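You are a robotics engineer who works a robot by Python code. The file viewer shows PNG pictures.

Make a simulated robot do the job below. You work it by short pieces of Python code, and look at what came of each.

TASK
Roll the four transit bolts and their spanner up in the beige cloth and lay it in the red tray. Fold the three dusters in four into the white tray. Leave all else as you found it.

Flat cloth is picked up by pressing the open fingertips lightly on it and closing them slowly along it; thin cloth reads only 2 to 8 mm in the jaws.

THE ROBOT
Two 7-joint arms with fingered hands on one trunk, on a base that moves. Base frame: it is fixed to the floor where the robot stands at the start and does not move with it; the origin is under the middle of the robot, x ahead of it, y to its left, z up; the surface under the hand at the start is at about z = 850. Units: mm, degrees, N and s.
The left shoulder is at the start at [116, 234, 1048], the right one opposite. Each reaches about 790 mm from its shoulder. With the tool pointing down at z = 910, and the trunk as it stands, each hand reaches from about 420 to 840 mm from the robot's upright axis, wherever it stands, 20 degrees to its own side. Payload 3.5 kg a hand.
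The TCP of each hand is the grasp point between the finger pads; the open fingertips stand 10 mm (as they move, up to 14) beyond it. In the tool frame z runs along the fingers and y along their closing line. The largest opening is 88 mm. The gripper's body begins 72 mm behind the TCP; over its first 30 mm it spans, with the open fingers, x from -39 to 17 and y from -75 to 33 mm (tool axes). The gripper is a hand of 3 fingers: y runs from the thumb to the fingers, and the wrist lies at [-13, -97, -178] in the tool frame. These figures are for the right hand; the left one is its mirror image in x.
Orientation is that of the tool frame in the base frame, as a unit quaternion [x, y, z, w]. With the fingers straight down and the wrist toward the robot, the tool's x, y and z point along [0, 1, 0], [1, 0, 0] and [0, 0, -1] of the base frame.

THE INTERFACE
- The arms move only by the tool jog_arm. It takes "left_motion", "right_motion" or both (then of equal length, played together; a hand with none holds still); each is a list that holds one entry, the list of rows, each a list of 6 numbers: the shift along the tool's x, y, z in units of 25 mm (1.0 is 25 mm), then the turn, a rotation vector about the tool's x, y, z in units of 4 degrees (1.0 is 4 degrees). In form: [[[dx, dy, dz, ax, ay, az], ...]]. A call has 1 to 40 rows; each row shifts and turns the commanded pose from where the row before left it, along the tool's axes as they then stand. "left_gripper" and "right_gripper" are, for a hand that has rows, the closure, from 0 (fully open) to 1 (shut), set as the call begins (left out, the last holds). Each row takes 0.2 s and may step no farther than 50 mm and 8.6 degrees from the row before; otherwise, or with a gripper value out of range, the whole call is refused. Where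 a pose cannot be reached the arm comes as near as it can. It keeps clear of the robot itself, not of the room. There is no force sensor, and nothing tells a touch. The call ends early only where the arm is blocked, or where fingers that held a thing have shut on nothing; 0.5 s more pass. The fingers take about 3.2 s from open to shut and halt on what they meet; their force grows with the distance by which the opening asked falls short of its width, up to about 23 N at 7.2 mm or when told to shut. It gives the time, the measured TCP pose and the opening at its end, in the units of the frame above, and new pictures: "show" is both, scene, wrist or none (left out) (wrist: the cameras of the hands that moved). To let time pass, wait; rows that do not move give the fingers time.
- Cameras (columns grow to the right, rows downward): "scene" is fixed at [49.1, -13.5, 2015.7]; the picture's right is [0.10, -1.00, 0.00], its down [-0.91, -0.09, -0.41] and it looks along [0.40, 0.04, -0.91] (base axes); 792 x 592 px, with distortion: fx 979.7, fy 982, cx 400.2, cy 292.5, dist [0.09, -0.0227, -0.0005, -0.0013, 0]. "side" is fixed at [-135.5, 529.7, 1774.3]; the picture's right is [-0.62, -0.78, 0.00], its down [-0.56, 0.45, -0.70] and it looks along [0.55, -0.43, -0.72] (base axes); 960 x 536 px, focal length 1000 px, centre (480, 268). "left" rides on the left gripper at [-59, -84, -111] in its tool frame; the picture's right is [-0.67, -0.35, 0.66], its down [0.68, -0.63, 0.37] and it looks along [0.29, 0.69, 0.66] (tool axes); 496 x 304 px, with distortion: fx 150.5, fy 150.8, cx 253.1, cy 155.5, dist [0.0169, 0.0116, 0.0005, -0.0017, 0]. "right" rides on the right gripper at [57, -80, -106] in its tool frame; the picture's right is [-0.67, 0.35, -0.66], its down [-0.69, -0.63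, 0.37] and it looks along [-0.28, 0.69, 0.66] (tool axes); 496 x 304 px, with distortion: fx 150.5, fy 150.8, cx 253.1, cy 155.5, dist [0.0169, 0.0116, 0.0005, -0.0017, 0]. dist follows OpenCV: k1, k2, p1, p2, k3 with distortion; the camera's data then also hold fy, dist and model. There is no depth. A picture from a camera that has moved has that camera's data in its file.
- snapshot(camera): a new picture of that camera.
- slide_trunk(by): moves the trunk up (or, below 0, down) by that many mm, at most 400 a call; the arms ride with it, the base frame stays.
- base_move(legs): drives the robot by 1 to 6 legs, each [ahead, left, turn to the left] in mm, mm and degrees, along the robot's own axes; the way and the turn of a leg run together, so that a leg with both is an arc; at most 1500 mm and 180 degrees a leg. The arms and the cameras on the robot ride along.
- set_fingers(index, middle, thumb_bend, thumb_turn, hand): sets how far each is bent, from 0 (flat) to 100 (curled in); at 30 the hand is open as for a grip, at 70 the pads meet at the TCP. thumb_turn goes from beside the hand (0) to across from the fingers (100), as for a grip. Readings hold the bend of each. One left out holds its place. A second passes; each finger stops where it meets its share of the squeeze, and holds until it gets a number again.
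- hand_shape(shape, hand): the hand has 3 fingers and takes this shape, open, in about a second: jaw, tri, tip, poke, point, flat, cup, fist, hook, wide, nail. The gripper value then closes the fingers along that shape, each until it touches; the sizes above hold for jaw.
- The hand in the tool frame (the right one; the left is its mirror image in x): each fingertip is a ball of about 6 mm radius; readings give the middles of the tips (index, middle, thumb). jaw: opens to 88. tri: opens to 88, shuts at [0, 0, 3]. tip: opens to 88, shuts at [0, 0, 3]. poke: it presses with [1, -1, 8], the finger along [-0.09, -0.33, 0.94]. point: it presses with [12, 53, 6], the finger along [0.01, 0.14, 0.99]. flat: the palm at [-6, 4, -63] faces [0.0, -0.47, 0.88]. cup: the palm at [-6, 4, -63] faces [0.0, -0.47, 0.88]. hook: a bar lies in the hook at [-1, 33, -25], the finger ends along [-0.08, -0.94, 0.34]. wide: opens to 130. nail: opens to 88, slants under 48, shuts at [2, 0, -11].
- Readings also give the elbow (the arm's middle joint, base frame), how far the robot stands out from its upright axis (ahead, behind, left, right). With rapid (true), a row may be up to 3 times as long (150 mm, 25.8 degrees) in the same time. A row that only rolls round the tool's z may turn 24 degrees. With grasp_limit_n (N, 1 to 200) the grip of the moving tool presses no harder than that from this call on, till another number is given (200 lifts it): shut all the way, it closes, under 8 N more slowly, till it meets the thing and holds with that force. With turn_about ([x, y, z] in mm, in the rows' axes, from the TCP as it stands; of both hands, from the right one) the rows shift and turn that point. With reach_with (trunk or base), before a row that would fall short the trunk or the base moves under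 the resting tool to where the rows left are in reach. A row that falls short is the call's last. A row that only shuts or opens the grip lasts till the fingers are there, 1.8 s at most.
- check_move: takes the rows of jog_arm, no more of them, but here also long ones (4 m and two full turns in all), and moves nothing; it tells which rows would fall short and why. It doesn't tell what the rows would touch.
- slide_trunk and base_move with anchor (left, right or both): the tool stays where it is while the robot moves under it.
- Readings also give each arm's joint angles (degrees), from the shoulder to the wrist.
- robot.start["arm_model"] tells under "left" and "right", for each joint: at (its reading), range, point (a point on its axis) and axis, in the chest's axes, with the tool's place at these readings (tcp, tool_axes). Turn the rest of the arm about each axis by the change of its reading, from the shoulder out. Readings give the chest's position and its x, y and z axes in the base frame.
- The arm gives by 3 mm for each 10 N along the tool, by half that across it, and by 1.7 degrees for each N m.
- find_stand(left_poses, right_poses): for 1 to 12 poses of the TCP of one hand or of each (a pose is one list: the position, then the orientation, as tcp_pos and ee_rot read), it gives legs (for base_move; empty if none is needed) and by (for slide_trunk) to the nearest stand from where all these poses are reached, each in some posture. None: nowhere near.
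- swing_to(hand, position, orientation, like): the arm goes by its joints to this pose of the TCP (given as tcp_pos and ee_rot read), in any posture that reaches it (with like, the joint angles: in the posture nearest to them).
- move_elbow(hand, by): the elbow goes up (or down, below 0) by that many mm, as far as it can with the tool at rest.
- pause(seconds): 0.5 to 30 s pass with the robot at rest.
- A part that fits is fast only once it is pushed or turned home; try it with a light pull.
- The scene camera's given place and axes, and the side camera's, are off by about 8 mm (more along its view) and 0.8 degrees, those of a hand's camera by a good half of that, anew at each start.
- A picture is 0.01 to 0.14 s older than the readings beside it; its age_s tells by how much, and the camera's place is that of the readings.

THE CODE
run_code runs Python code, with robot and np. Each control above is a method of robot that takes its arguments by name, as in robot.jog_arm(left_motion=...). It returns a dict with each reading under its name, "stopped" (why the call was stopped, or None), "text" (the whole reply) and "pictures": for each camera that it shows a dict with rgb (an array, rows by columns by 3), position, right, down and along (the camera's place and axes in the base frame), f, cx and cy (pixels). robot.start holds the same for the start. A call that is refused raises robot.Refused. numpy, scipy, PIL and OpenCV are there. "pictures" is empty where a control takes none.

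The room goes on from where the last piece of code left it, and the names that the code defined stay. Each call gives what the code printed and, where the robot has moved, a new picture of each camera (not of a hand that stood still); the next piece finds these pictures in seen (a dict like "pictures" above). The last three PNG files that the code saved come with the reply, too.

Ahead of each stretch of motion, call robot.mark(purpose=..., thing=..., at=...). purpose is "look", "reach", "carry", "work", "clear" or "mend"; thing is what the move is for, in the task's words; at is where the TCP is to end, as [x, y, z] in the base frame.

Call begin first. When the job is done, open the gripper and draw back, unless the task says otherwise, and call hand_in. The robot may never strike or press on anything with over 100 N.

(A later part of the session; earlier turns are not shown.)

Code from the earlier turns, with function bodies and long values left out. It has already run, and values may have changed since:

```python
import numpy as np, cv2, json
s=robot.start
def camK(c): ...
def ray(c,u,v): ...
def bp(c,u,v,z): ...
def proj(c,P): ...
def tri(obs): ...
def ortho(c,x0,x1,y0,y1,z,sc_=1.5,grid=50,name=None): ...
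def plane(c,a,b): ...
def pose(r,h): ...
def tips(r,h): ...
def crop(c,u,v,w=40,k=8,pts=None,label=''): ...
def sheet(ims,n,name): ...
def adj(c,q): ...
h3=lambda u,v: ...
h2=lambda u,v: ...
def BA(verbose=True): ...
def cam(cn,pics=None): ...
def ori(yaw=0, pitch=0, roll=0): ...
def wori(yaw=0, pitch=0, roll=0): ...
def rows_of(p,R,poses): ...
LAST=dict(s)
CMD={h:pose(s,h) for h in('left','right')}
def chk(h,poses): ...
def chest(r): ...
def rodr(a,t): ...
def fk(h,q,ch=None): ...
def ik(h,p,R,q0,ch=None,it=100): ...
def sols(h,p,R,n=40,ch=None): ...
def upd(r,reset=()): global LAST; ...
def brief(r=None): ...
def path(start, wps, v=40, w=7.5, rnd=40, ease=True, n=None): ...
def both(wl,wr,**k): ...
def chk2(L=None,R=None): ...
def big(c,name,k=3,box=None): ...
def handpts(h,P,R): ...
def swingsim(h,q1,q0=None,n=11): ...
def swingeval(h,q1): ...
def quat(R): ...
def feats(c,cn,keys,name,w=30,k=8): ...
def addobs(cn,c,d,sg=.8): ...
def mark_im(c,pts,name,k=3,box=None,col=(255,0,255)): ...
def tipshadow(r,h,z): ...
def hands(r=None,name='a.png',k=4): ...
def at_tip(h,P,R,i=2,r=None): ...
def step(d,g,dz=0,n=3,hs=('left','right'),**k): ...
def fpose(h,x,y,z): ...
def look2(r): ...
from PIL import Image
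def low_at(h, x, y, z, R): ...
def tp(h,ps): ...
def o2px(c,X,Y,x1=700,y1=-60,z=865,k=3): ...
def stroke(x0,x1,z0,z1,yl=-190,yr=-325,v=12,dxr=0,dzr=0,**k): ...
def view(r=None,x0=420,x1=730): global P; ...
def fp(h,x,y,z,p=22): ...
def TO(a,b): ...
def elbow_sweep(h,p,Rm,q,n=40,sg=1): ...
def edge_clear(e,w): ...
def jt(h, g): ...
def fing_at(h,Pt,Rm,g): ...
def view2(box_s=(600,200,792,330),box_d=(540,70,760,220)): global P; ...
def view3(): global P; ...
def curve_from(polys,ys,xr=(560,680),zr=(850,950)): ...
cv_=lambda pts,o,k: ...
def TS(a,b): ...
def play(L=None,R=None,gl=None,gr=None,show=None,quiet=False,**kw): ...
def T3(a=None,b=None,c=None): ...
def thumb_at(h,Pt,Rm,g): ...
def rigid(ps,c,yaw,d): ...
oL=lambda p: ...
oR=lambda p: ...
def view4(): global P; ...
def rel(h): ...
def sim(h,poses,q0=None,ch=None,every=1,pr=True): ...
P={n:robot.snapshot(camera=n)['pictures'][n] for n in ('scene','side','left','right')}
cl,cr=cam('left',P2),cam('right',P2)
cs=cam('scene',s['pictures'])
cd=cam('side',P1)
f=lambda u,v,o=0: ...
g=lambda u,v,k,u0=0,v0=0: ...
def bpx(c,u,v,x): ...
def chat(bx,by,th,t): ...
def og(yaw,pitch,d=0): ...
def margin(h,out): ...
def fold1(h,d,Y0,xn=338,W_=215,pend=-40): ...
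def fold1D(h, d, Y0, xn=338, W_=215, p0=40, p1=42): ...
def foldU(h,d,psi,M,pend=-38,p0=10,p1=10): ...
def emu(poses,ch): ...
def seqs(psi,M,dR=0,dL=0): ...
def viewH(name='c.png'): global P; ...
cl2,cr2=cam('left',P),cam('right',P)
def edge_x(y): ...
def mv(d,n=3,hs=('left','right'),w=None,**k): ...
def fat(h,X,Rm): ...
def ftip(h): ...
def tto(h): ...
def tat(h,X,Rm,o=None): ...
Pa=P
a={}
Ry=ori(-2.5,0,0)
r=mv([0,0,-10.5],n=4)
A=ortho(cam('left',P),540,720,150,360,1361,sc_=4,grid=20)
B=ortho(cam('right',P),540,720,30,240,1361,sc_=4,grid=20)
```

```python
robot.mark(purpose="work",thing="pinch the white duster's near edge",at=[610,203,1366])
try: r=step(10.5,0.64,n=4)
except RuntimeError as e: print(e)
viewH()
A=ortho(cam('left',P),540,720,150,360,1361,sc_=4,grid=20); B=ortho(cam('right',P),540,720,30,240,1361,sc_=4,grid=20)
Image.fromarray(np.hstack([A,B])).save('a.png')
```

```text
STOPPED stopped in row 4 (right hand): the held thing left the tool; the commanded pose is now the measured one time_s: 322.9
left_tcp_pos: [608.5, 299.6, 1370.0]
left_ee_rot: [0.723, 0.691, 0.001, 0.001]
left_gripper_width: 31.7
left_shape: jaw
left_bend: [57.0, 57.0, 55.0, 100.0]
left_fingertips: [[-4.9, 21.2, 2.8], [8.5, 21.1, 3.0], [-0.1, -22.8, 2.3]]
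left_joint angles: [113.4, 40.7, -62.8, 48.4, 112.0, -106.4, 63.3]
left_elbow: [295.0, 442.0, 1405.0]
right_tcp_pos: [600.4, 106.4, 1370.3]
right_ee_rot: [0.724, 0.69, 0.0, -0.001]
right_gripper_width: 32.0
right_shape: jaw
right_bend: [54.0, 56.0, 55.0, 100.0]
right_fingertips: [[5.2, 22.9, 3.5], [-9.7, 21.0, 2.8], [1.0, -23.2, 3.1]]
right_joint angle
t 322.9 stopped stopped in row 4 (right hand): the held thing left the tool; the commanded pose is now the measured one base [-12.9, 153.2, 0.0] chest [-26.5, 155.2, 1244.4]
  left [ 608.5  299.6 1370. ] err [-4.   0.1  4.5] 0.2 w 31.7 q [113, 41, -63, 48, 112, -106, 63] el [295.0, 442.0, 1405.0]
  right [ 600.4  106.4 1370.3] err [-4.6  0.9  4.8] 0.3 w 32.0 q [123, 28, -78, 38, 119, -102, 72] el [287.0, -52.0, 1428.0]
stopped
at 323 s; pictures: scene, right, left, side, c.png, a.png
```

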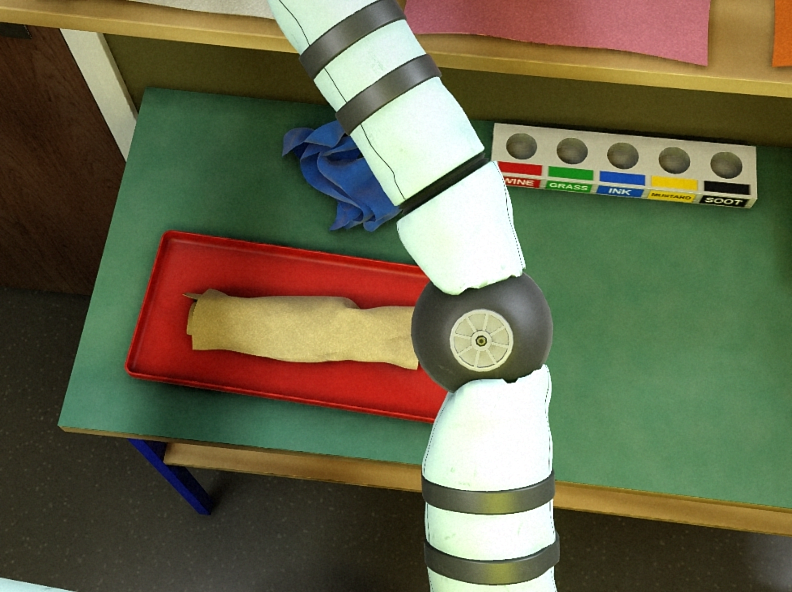

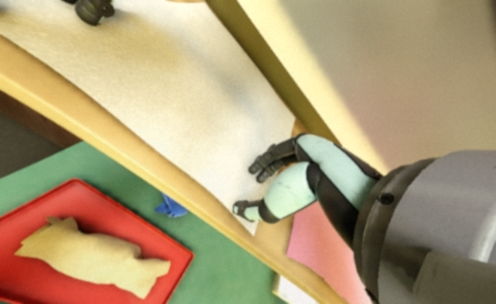

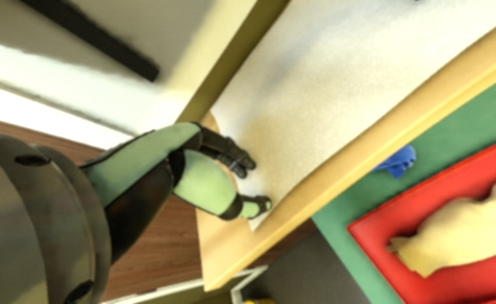

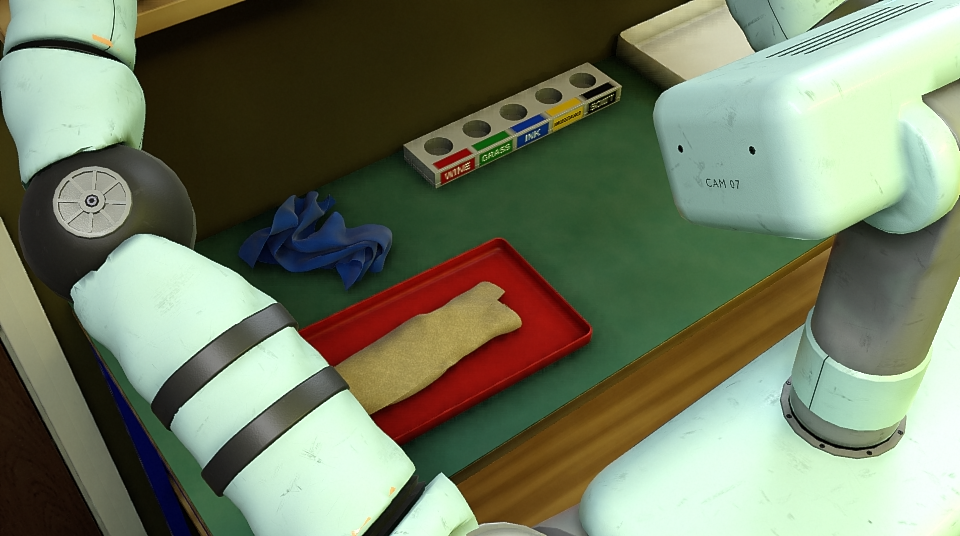

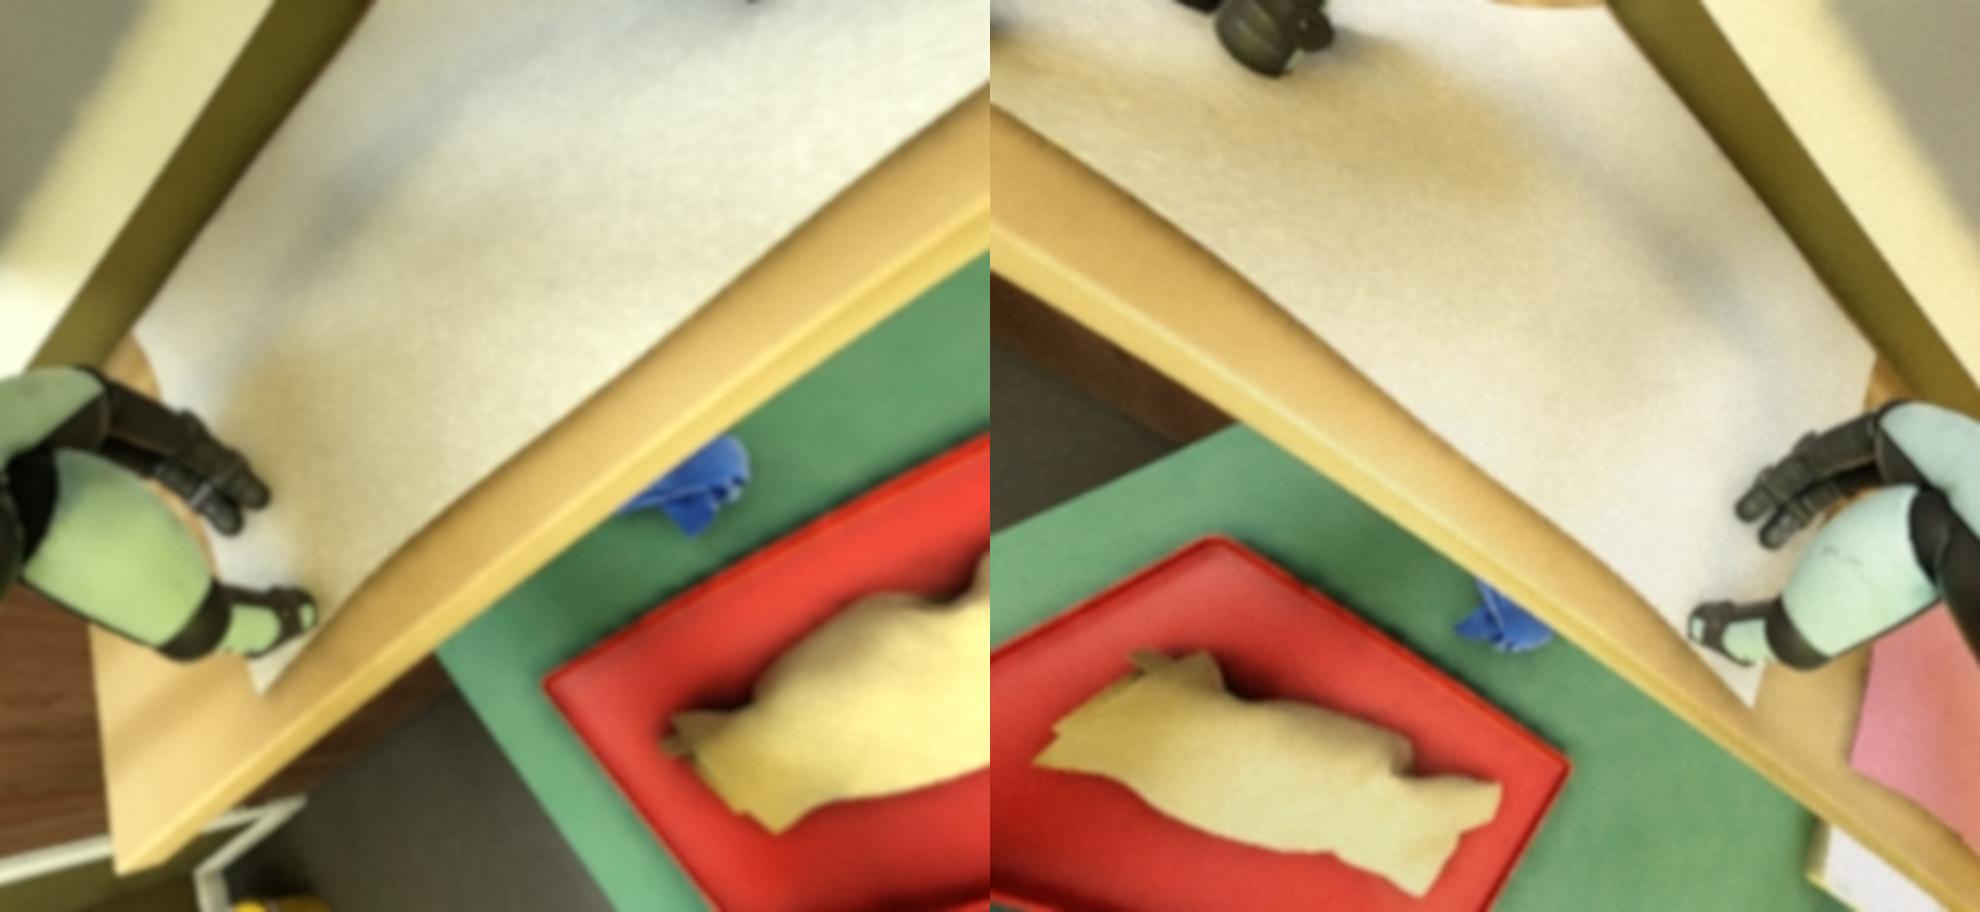

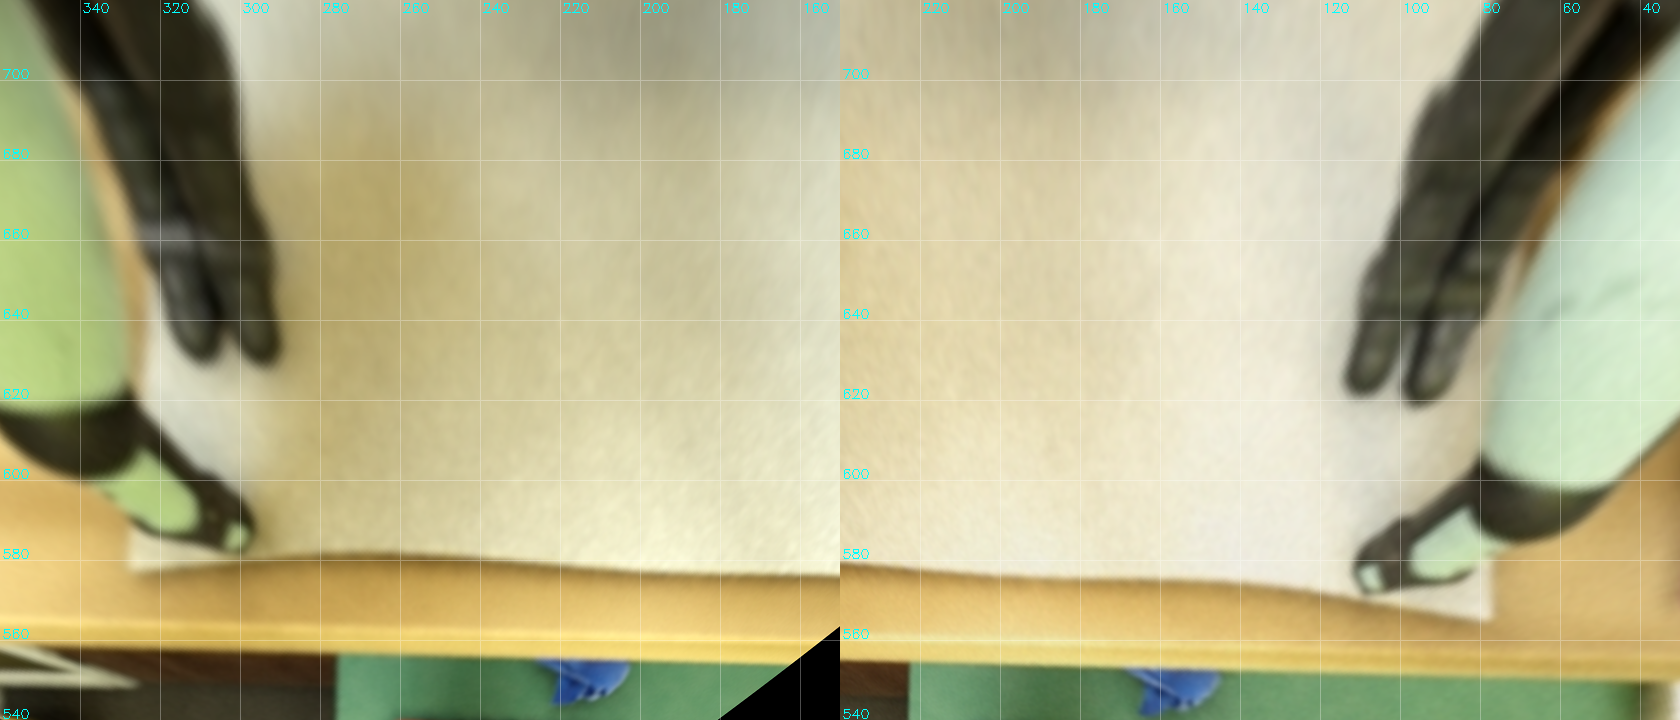

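```python
cl4,cr4=cam('left',P),cam('right',P)
T=np.vstack([tips(LAST,'left'),tips(LAST,'right')]); print(T.round(1))
A=mark_im(cr4,None,None,12,(60,0,135,45)); B=mark_im(cl4,None,None,12,(225,185,300,230))
C=mark_im(cr4,None,None,12,(205,185,280,230)); D=mark_im(P['side'],None,None,12,(125,0,200,45))
Image.fromarray(np.vstack([np.hstack([A,B]),np.hstack([C,D])])).save('a.png')
# cloth corner heights from the close views
print('NL',tri([(cl4,166+263/3,693/3),(cl,*f(820,553)),(cd,*g(692,66,6))]))
print('NR',tri([(cr4,(1754-990)/3,708/3),(cr,*f(667,1467,912)),(cs,*g(948,131,4,100))]))
print('shelf corner',tri([(cl4,166+120/3,872/3),(cl2,166+66/3,748/3),(cd,*g(120,328,6))]))
import time; t0=time.time(); r=upd(robot.pause(seconds=0.5)); print('wall',time.time()-t0, r['time_s'])
for h in ('left','right'): print(tips(r,h).round(1).tolist(), r[h+'_bend'])
```

```text
[[ 629.5  293.7 1367.3]
 [ 630.   307.1 1367.1]
 [ 585.7  300.5 1367.6]
 [ 623.5  110.5 1366.8]
 [ 620.9   95.7 1367.5]
 [ 577.3  108.5 1367.2]]
NL (array([ 577.9,  326.5, 1359.7]), [np.float64(0.9310453708441618), np.float64(1.6328042698448944), np.float64(0.8834602261788805)])
NR (array([ 564.1,   78.4, 1363.4]), [np.float64(0.7616118471042312), np.float64(1.19932075708832), np.float64(1.0982073156312595)])
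shelf corner (array([ 566.4,  406.6, 1358. ]), [np.float64(0.7019181202385104), np.float64(0.9985609834109845), np.float64(0.5172561740797675)])
wall 0.47471022605895996 323.4
[[621.0, 294.5, 1367.8], [627.3, 307.8, 1368.0], [596.1, 299.5, 1369.5]] [64.0, 60.0, 60.0, 100.0]
[[623.5, 110.2, 1366.6], [622.5, 95.3, 1367.5], [577.3, 106.9, 1367.6]] [53.0, 54.0, 55.0, 100.0]
at 323 s; pictures: scene, left, side, a.png
```

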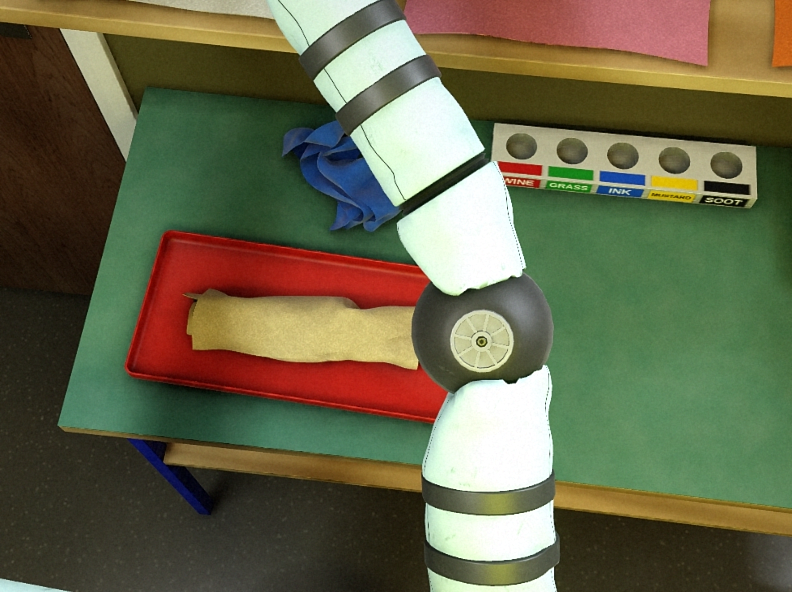

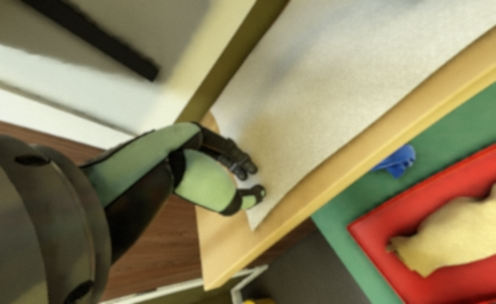

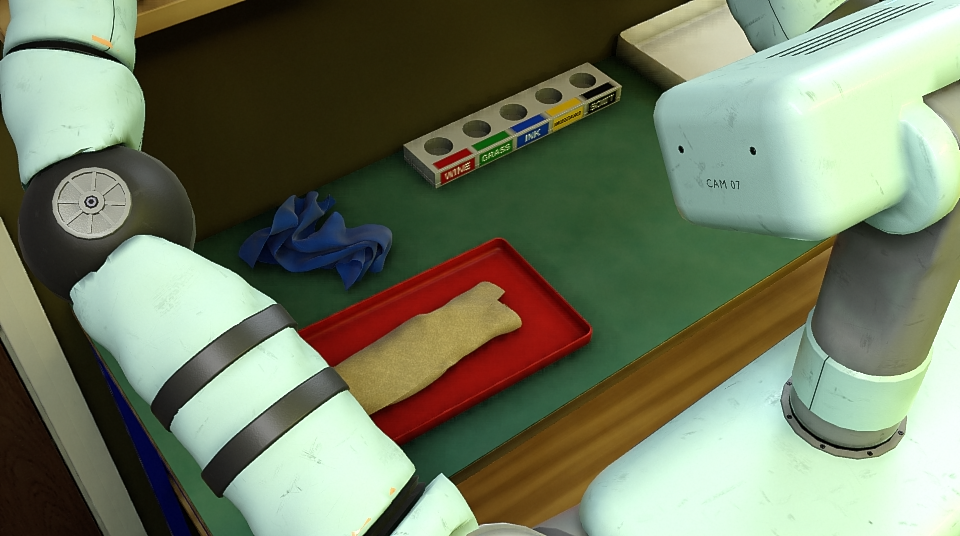

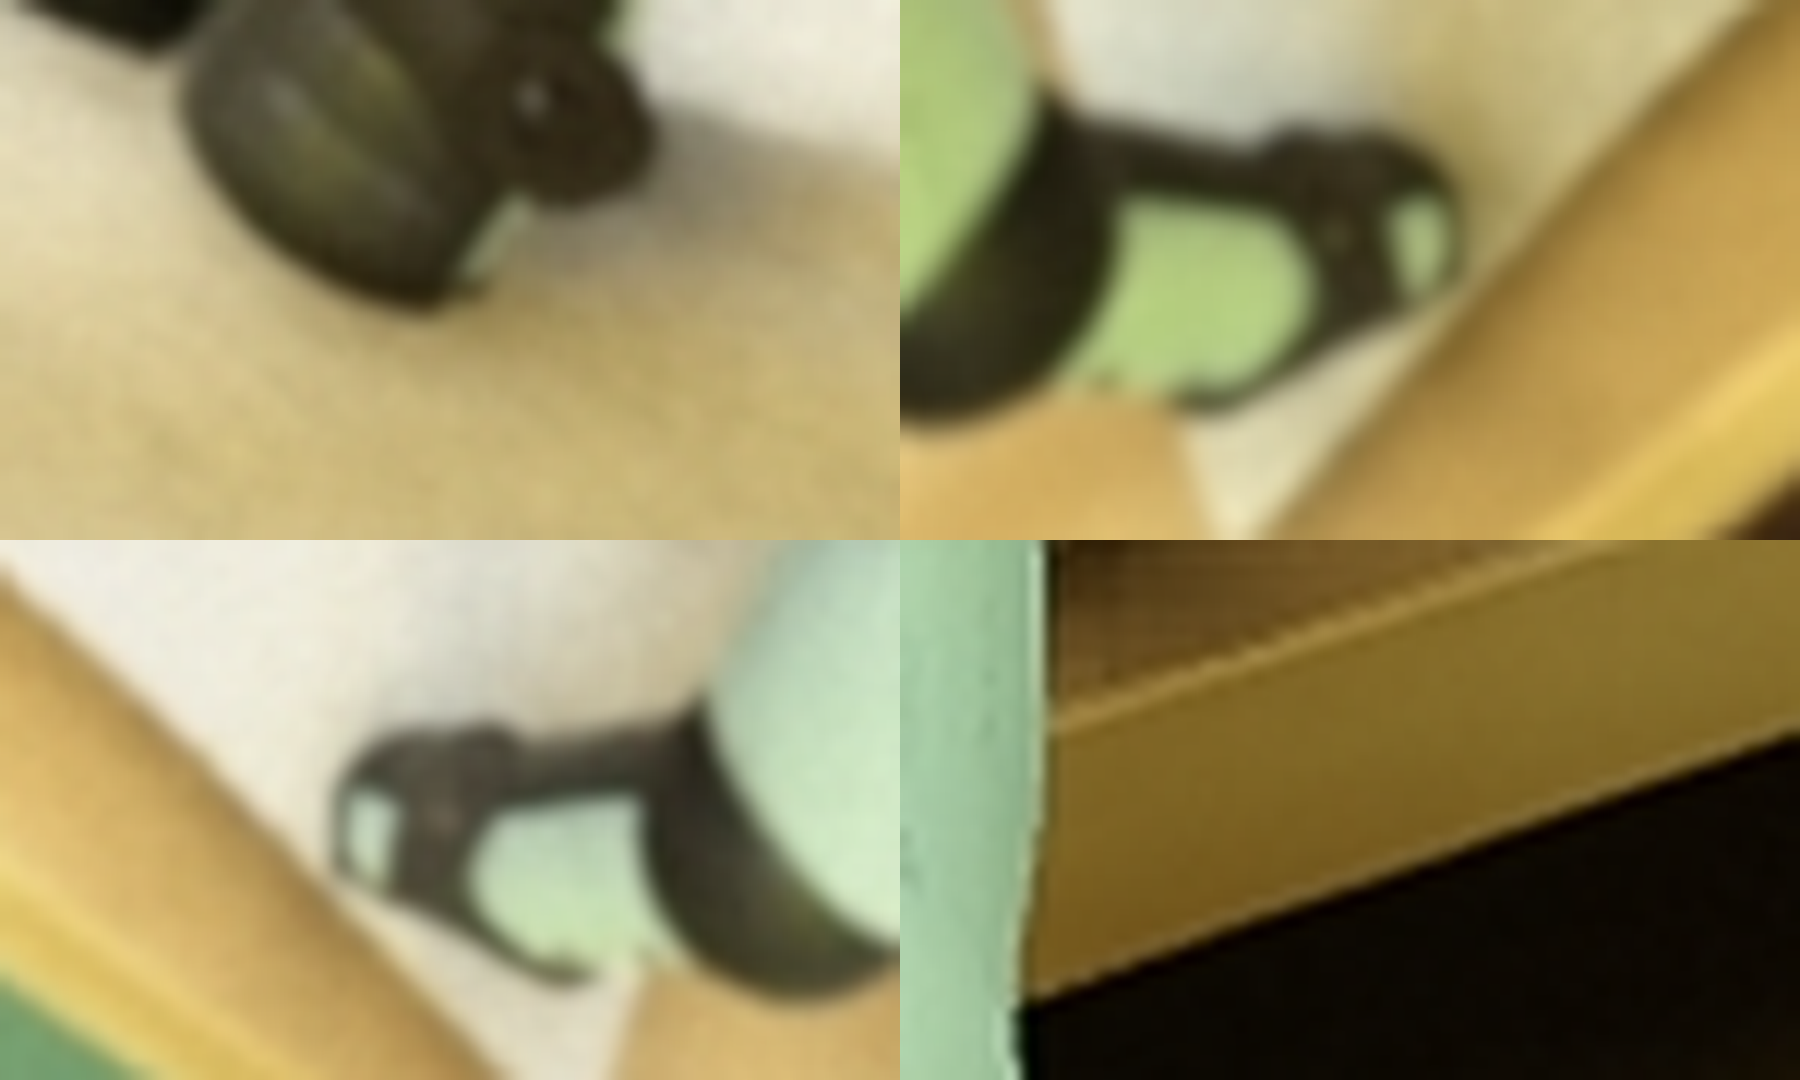

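```python
for h in('left','right'): CMD[h]=pose(LAST,h)
t0=time.time()
try: r=mv([0,0,-3],w=[.5,1,1,1,1,1,1,1],gl=1,gr=1)
except RuntimeError as e: print(e)
print('wall',time.time()-t0)
viewH('b.png')
try: r=mv([-4,0,14],n=4)
except RuntimeError as e: print(e)
viewH()
```

```text
t 325.5 stopped None base [-12.9, 153.2, 0.0] chest [-27.9, 155.8, 1244.2]
  left [ 606.7  299.9 1368.6] err [-1.4  0.   2.1] 0.2 w 0.0 q [113, 41, -63, 49, 112, -106, 64] el [295.0, 443.0, 1404.0]
  right [ 599.8  107.2 1368.6] err [-0.4  0.8  0.8] 0.2 w 0.0 q [123, 28, -78, 38, 119, -102, 72] el [288.0, -53.0, 1427.0]
left [[604.0, 293.6, 1366.1], [606.8, 309.4, 1366.7], [605.9, 300.9, 1367.8]] [72.0, 72.0, 71.0, 100.0]
right [[599.0, 112.4, 1367.0], [599.1, 98.9, 1367.1], [600.2, 106.9, 1368.0]] [72.0, 72.0, 73.0, 100.0]
wall 1.805478572845459
t 327.6 stopped None base [-12.8, 153.2, 0.0] chest [-24.7, 155.3, 1244.4]
  left [ 604.7  300.  1379.6] err [ 0.6  0.1 -0.9] 0.2 w 0.0 q [114, 41, -62, 48, 113, -108, 64] el [292.0, 441.0, 1410.0]
  right [ 596.6  105.9 1378.5] err [ 0.4 -0.5 -3.3] 0.3 w 0.0 q [124, 28, -78, 38, 120, -104, 72] el [284.0, -52.0, 1432.0]
left [[604.9, 292.5, 1376.5], [606.7, 310.3, 1376.5], [604.6, 302.1, 1380.8]] [71.0, 71.0, 74.0, 100.0]
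right [[599.0, 112.3, 1375.5], [597.6, 95.7, 1374.8], [594.4, 104.0, 1378.3]] [70.0, 71.0, 74.0, 100.0]
at 328 s; pictures: scene, right, left, side, b.png, c.png
```

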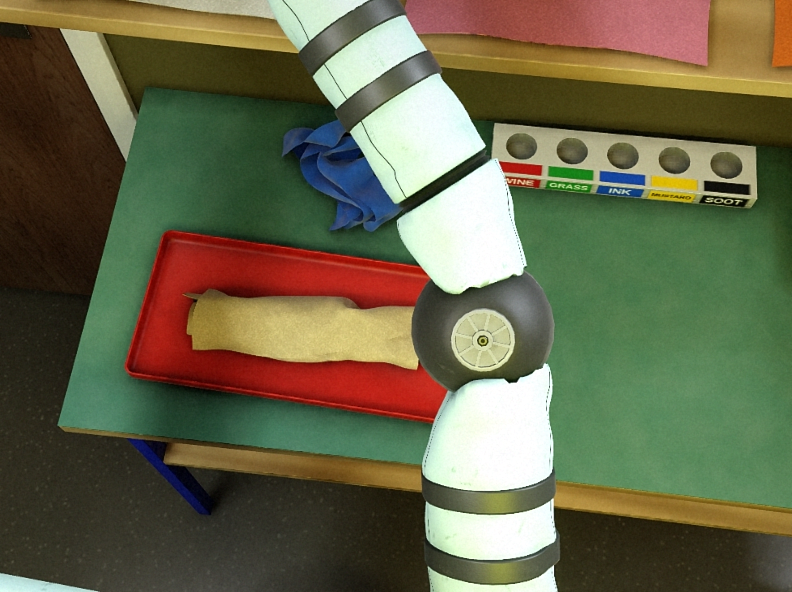

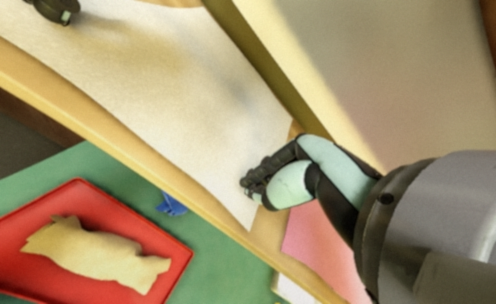

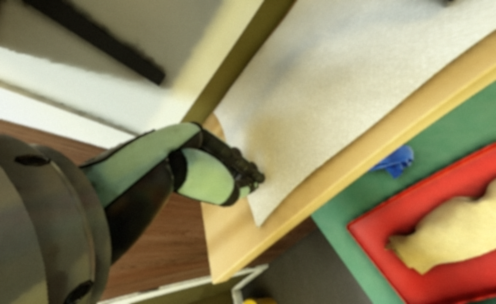

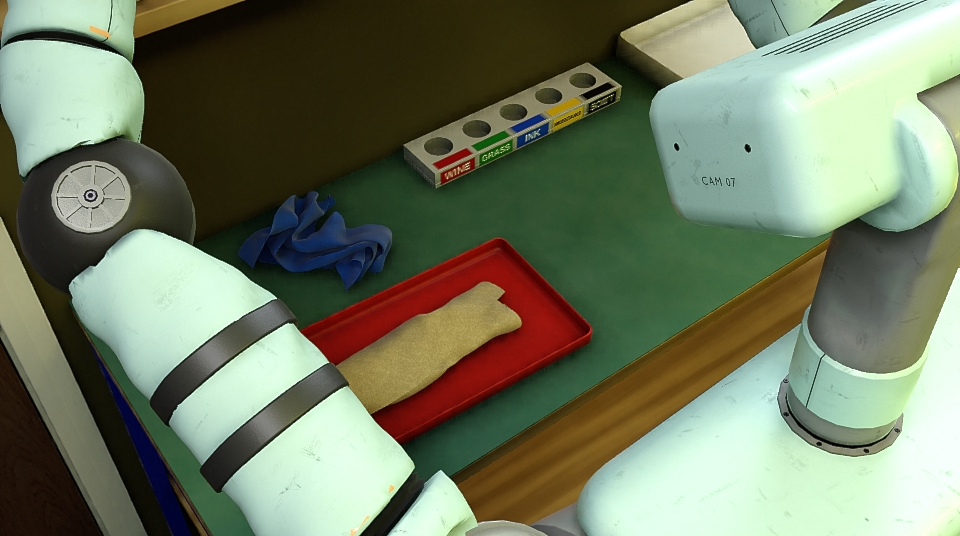

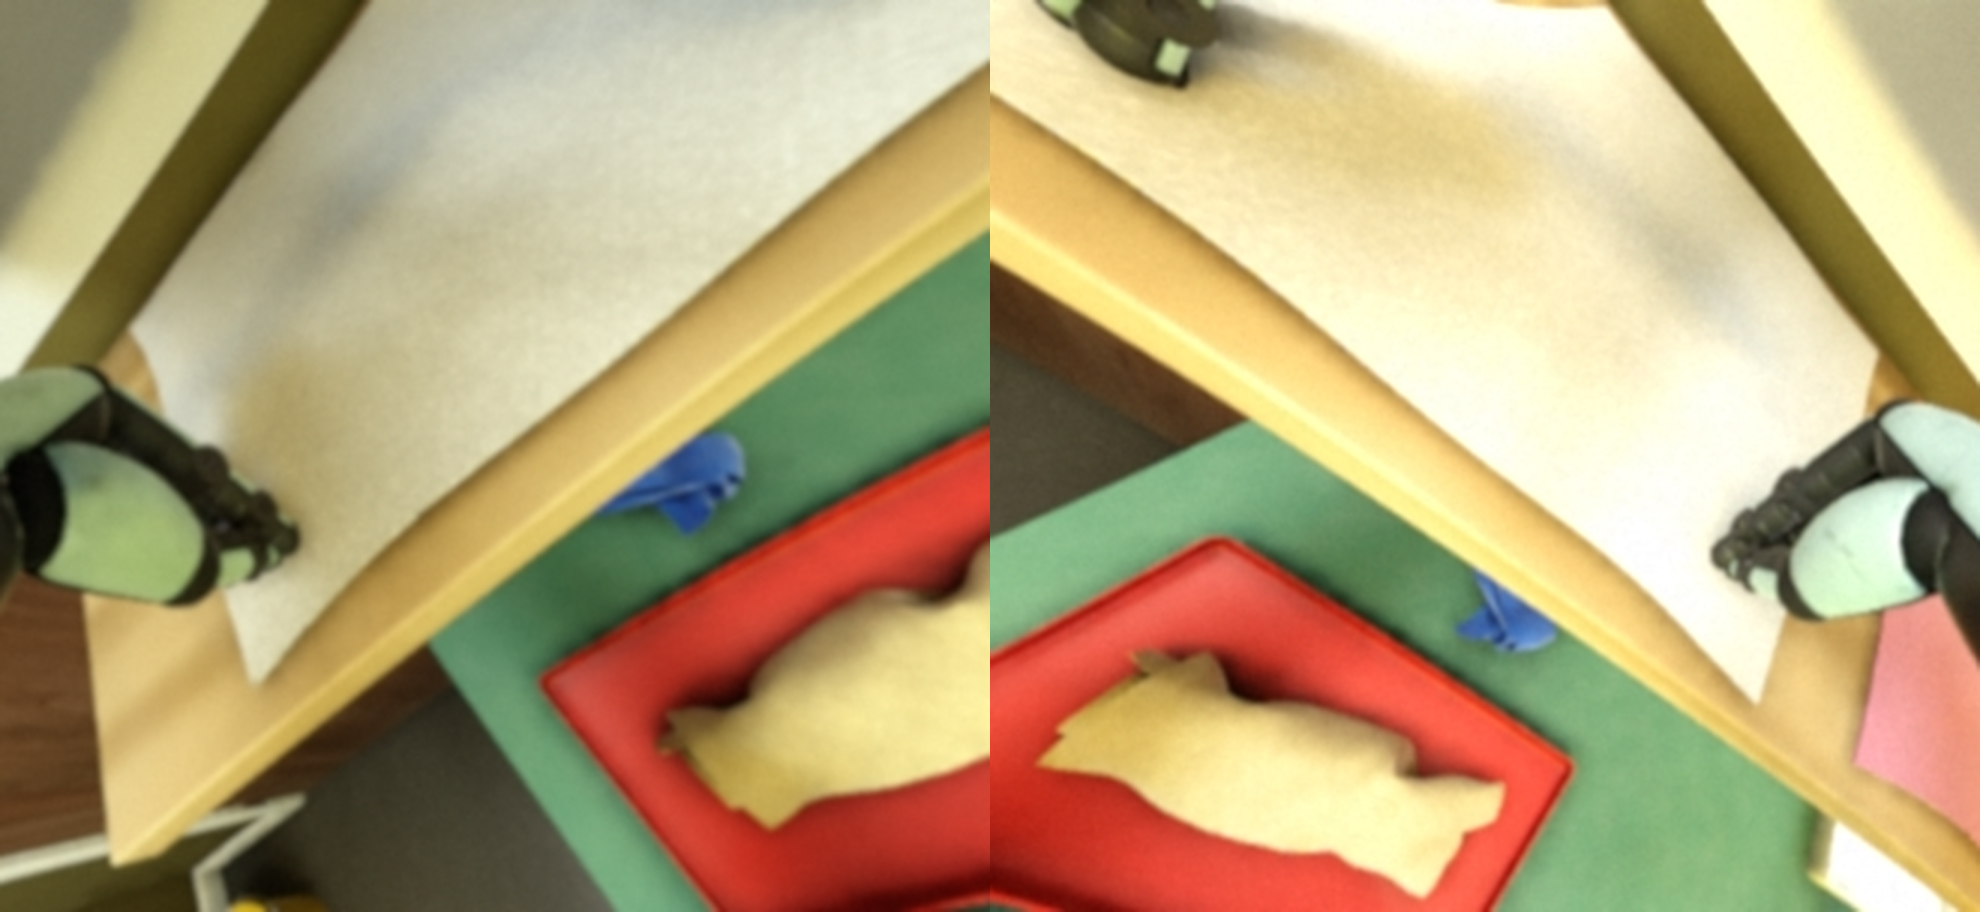

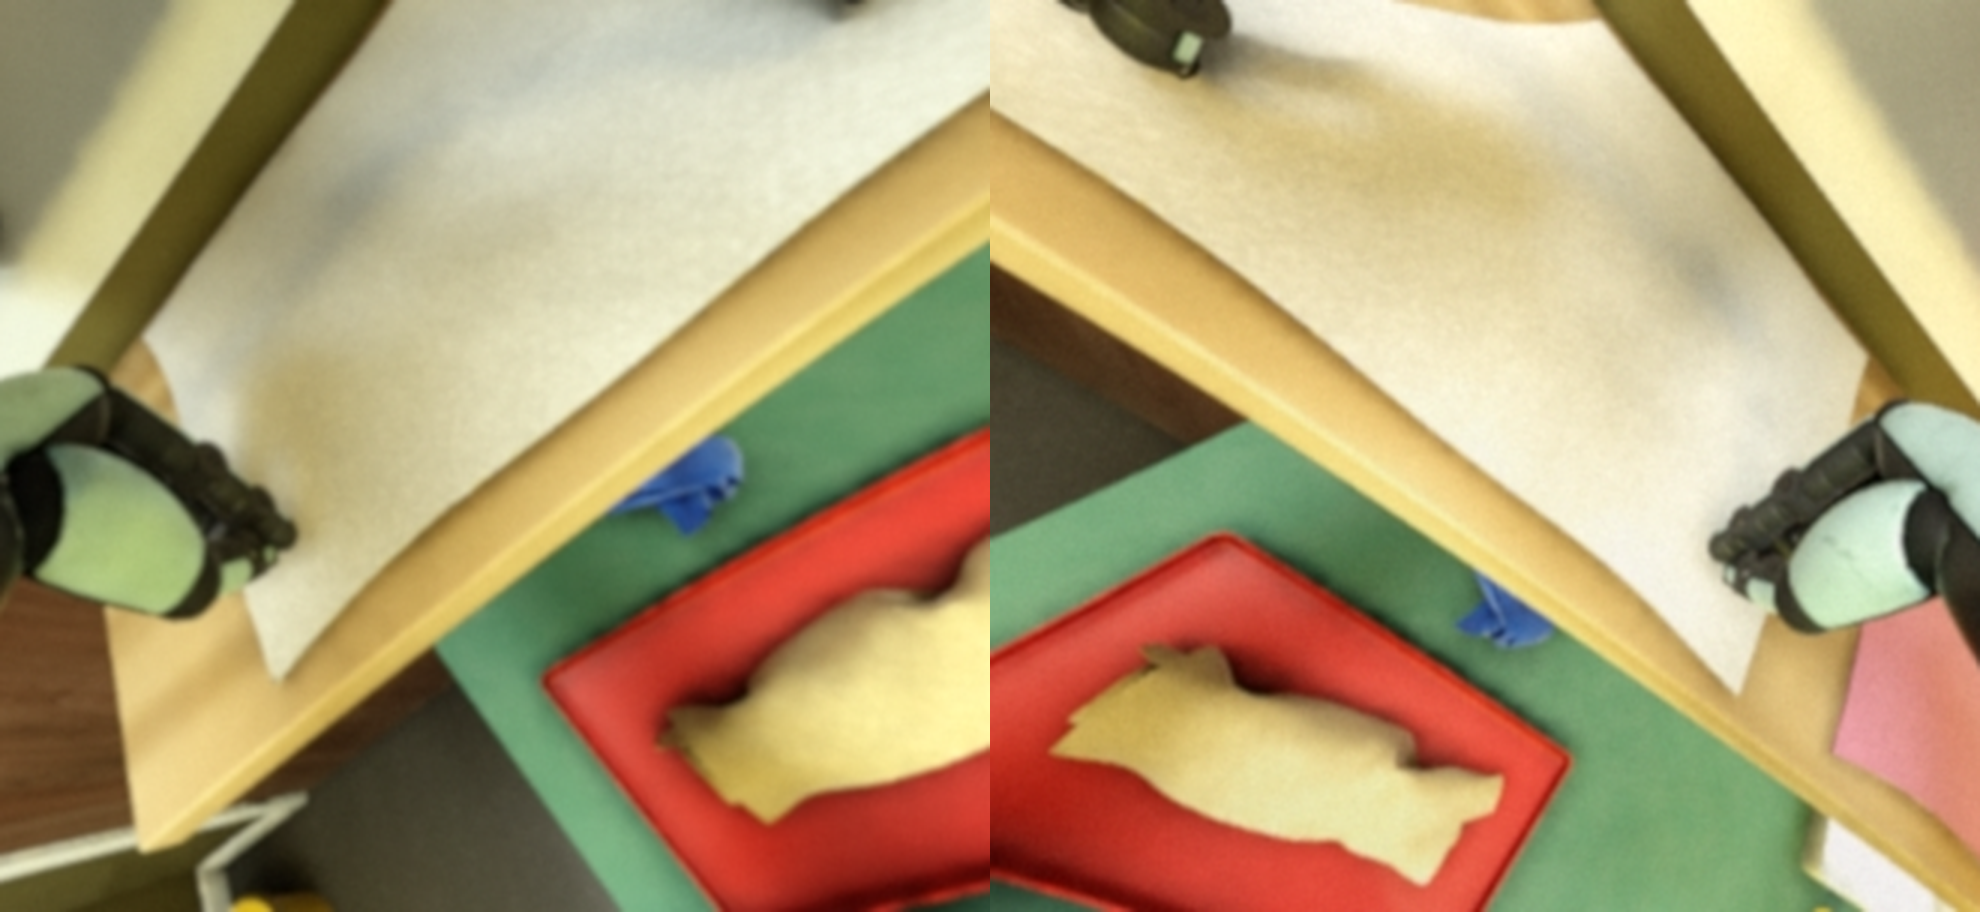

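```python
A=mark_im(s['pictures']['side'],None,None,5,(600,0,960,200)); B=mark_im(s['pictures']['side'],None,None,5,(200,150,560,350))
Image.fromarray(np.vstack([A,B])).save('a.png')
Image.fromarray(np.vstack([mark_im(s['pictures']['left'],None,None,3),mark_im(s['pictures']['right'],None,None,3)])).save('b.png')
big(s['pictures']['side'],'c.png',2)
print([k for k in s.keys()]); print(s['text'][:3000])
```

```text
['stopped', 'text', 'time_s', 'left_tcp_pos', 'left_ee_rot', 'left_gripper_width', 'left_shape', 'left_bend', 'left_fingertips', 'left_joint angles', 'left_elbow', 'right_tcp_pos', 'right_ee_rot', 'right_gripper_width', 'right_shape', 'right_bend', 'right_fingertips', 'right_joint angles', 'right_elbow', 'trunk travel left (down, up)', 'robot x, y, heading', 'stands out', 'chest position', 'chest axes', 'pictures', 'arm_model']
time_s: 0.0
left_tcp_pos: [498.4, 294.2, 1091.9]
left_ee_rot: [0.707, 0.707, -0.001, -0.001]
left_gripper_width: 87.6
left_shape: jaw
left_bend: [30.0, 30.0, 30.0, 97.0]
left_fingertips: [[-4.9, 49.5, 2.1], [9.7, 50.2, 3.0], [0.6, -49.9, 0.4]]
left_joint angles: [94.0, 91.9, -36.0, 114.4, 127.5, -114.4, 85.8]
left_elbow: [237.0, 499.0, 1131.0]
right_tcp_pos: [573.1, -101.7, 1091.0]
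right_ee_rot: [0.707, 0.707, -0.001, 0.0]
right_gripper_width: 87.6
right_shape: jaw
right_bend: [30.0, 30.0, 30.0, 97.0]
right_fingertips: [[4.7, 48.8, 2.5], [-8.1, 49.7, 2.8], [0.1, -50.0, 1.3]]
right_joint angles: [131.5, 61.2, -80.6, 97.4, -123.8, 100.6, -144.9]
right_elbow: [339.0, -363.0, 1214.0]
trunk travel left (down, up): [-130.0, 325.0]
robot x, y, heading: [-1.7, 2.3, -0.1]
stands out: [640.0, 240.0, 570.0, 430.0]
chest position: [57.1, 0.8, 1043.6]
chest axes: [[0.9606, -0.0002, -0.278], [0.0, 1.0, -0.0007], [0.278, 0.0007, 0.9606]]
at 328 s; pictures: a.png, b.png, c.png
```

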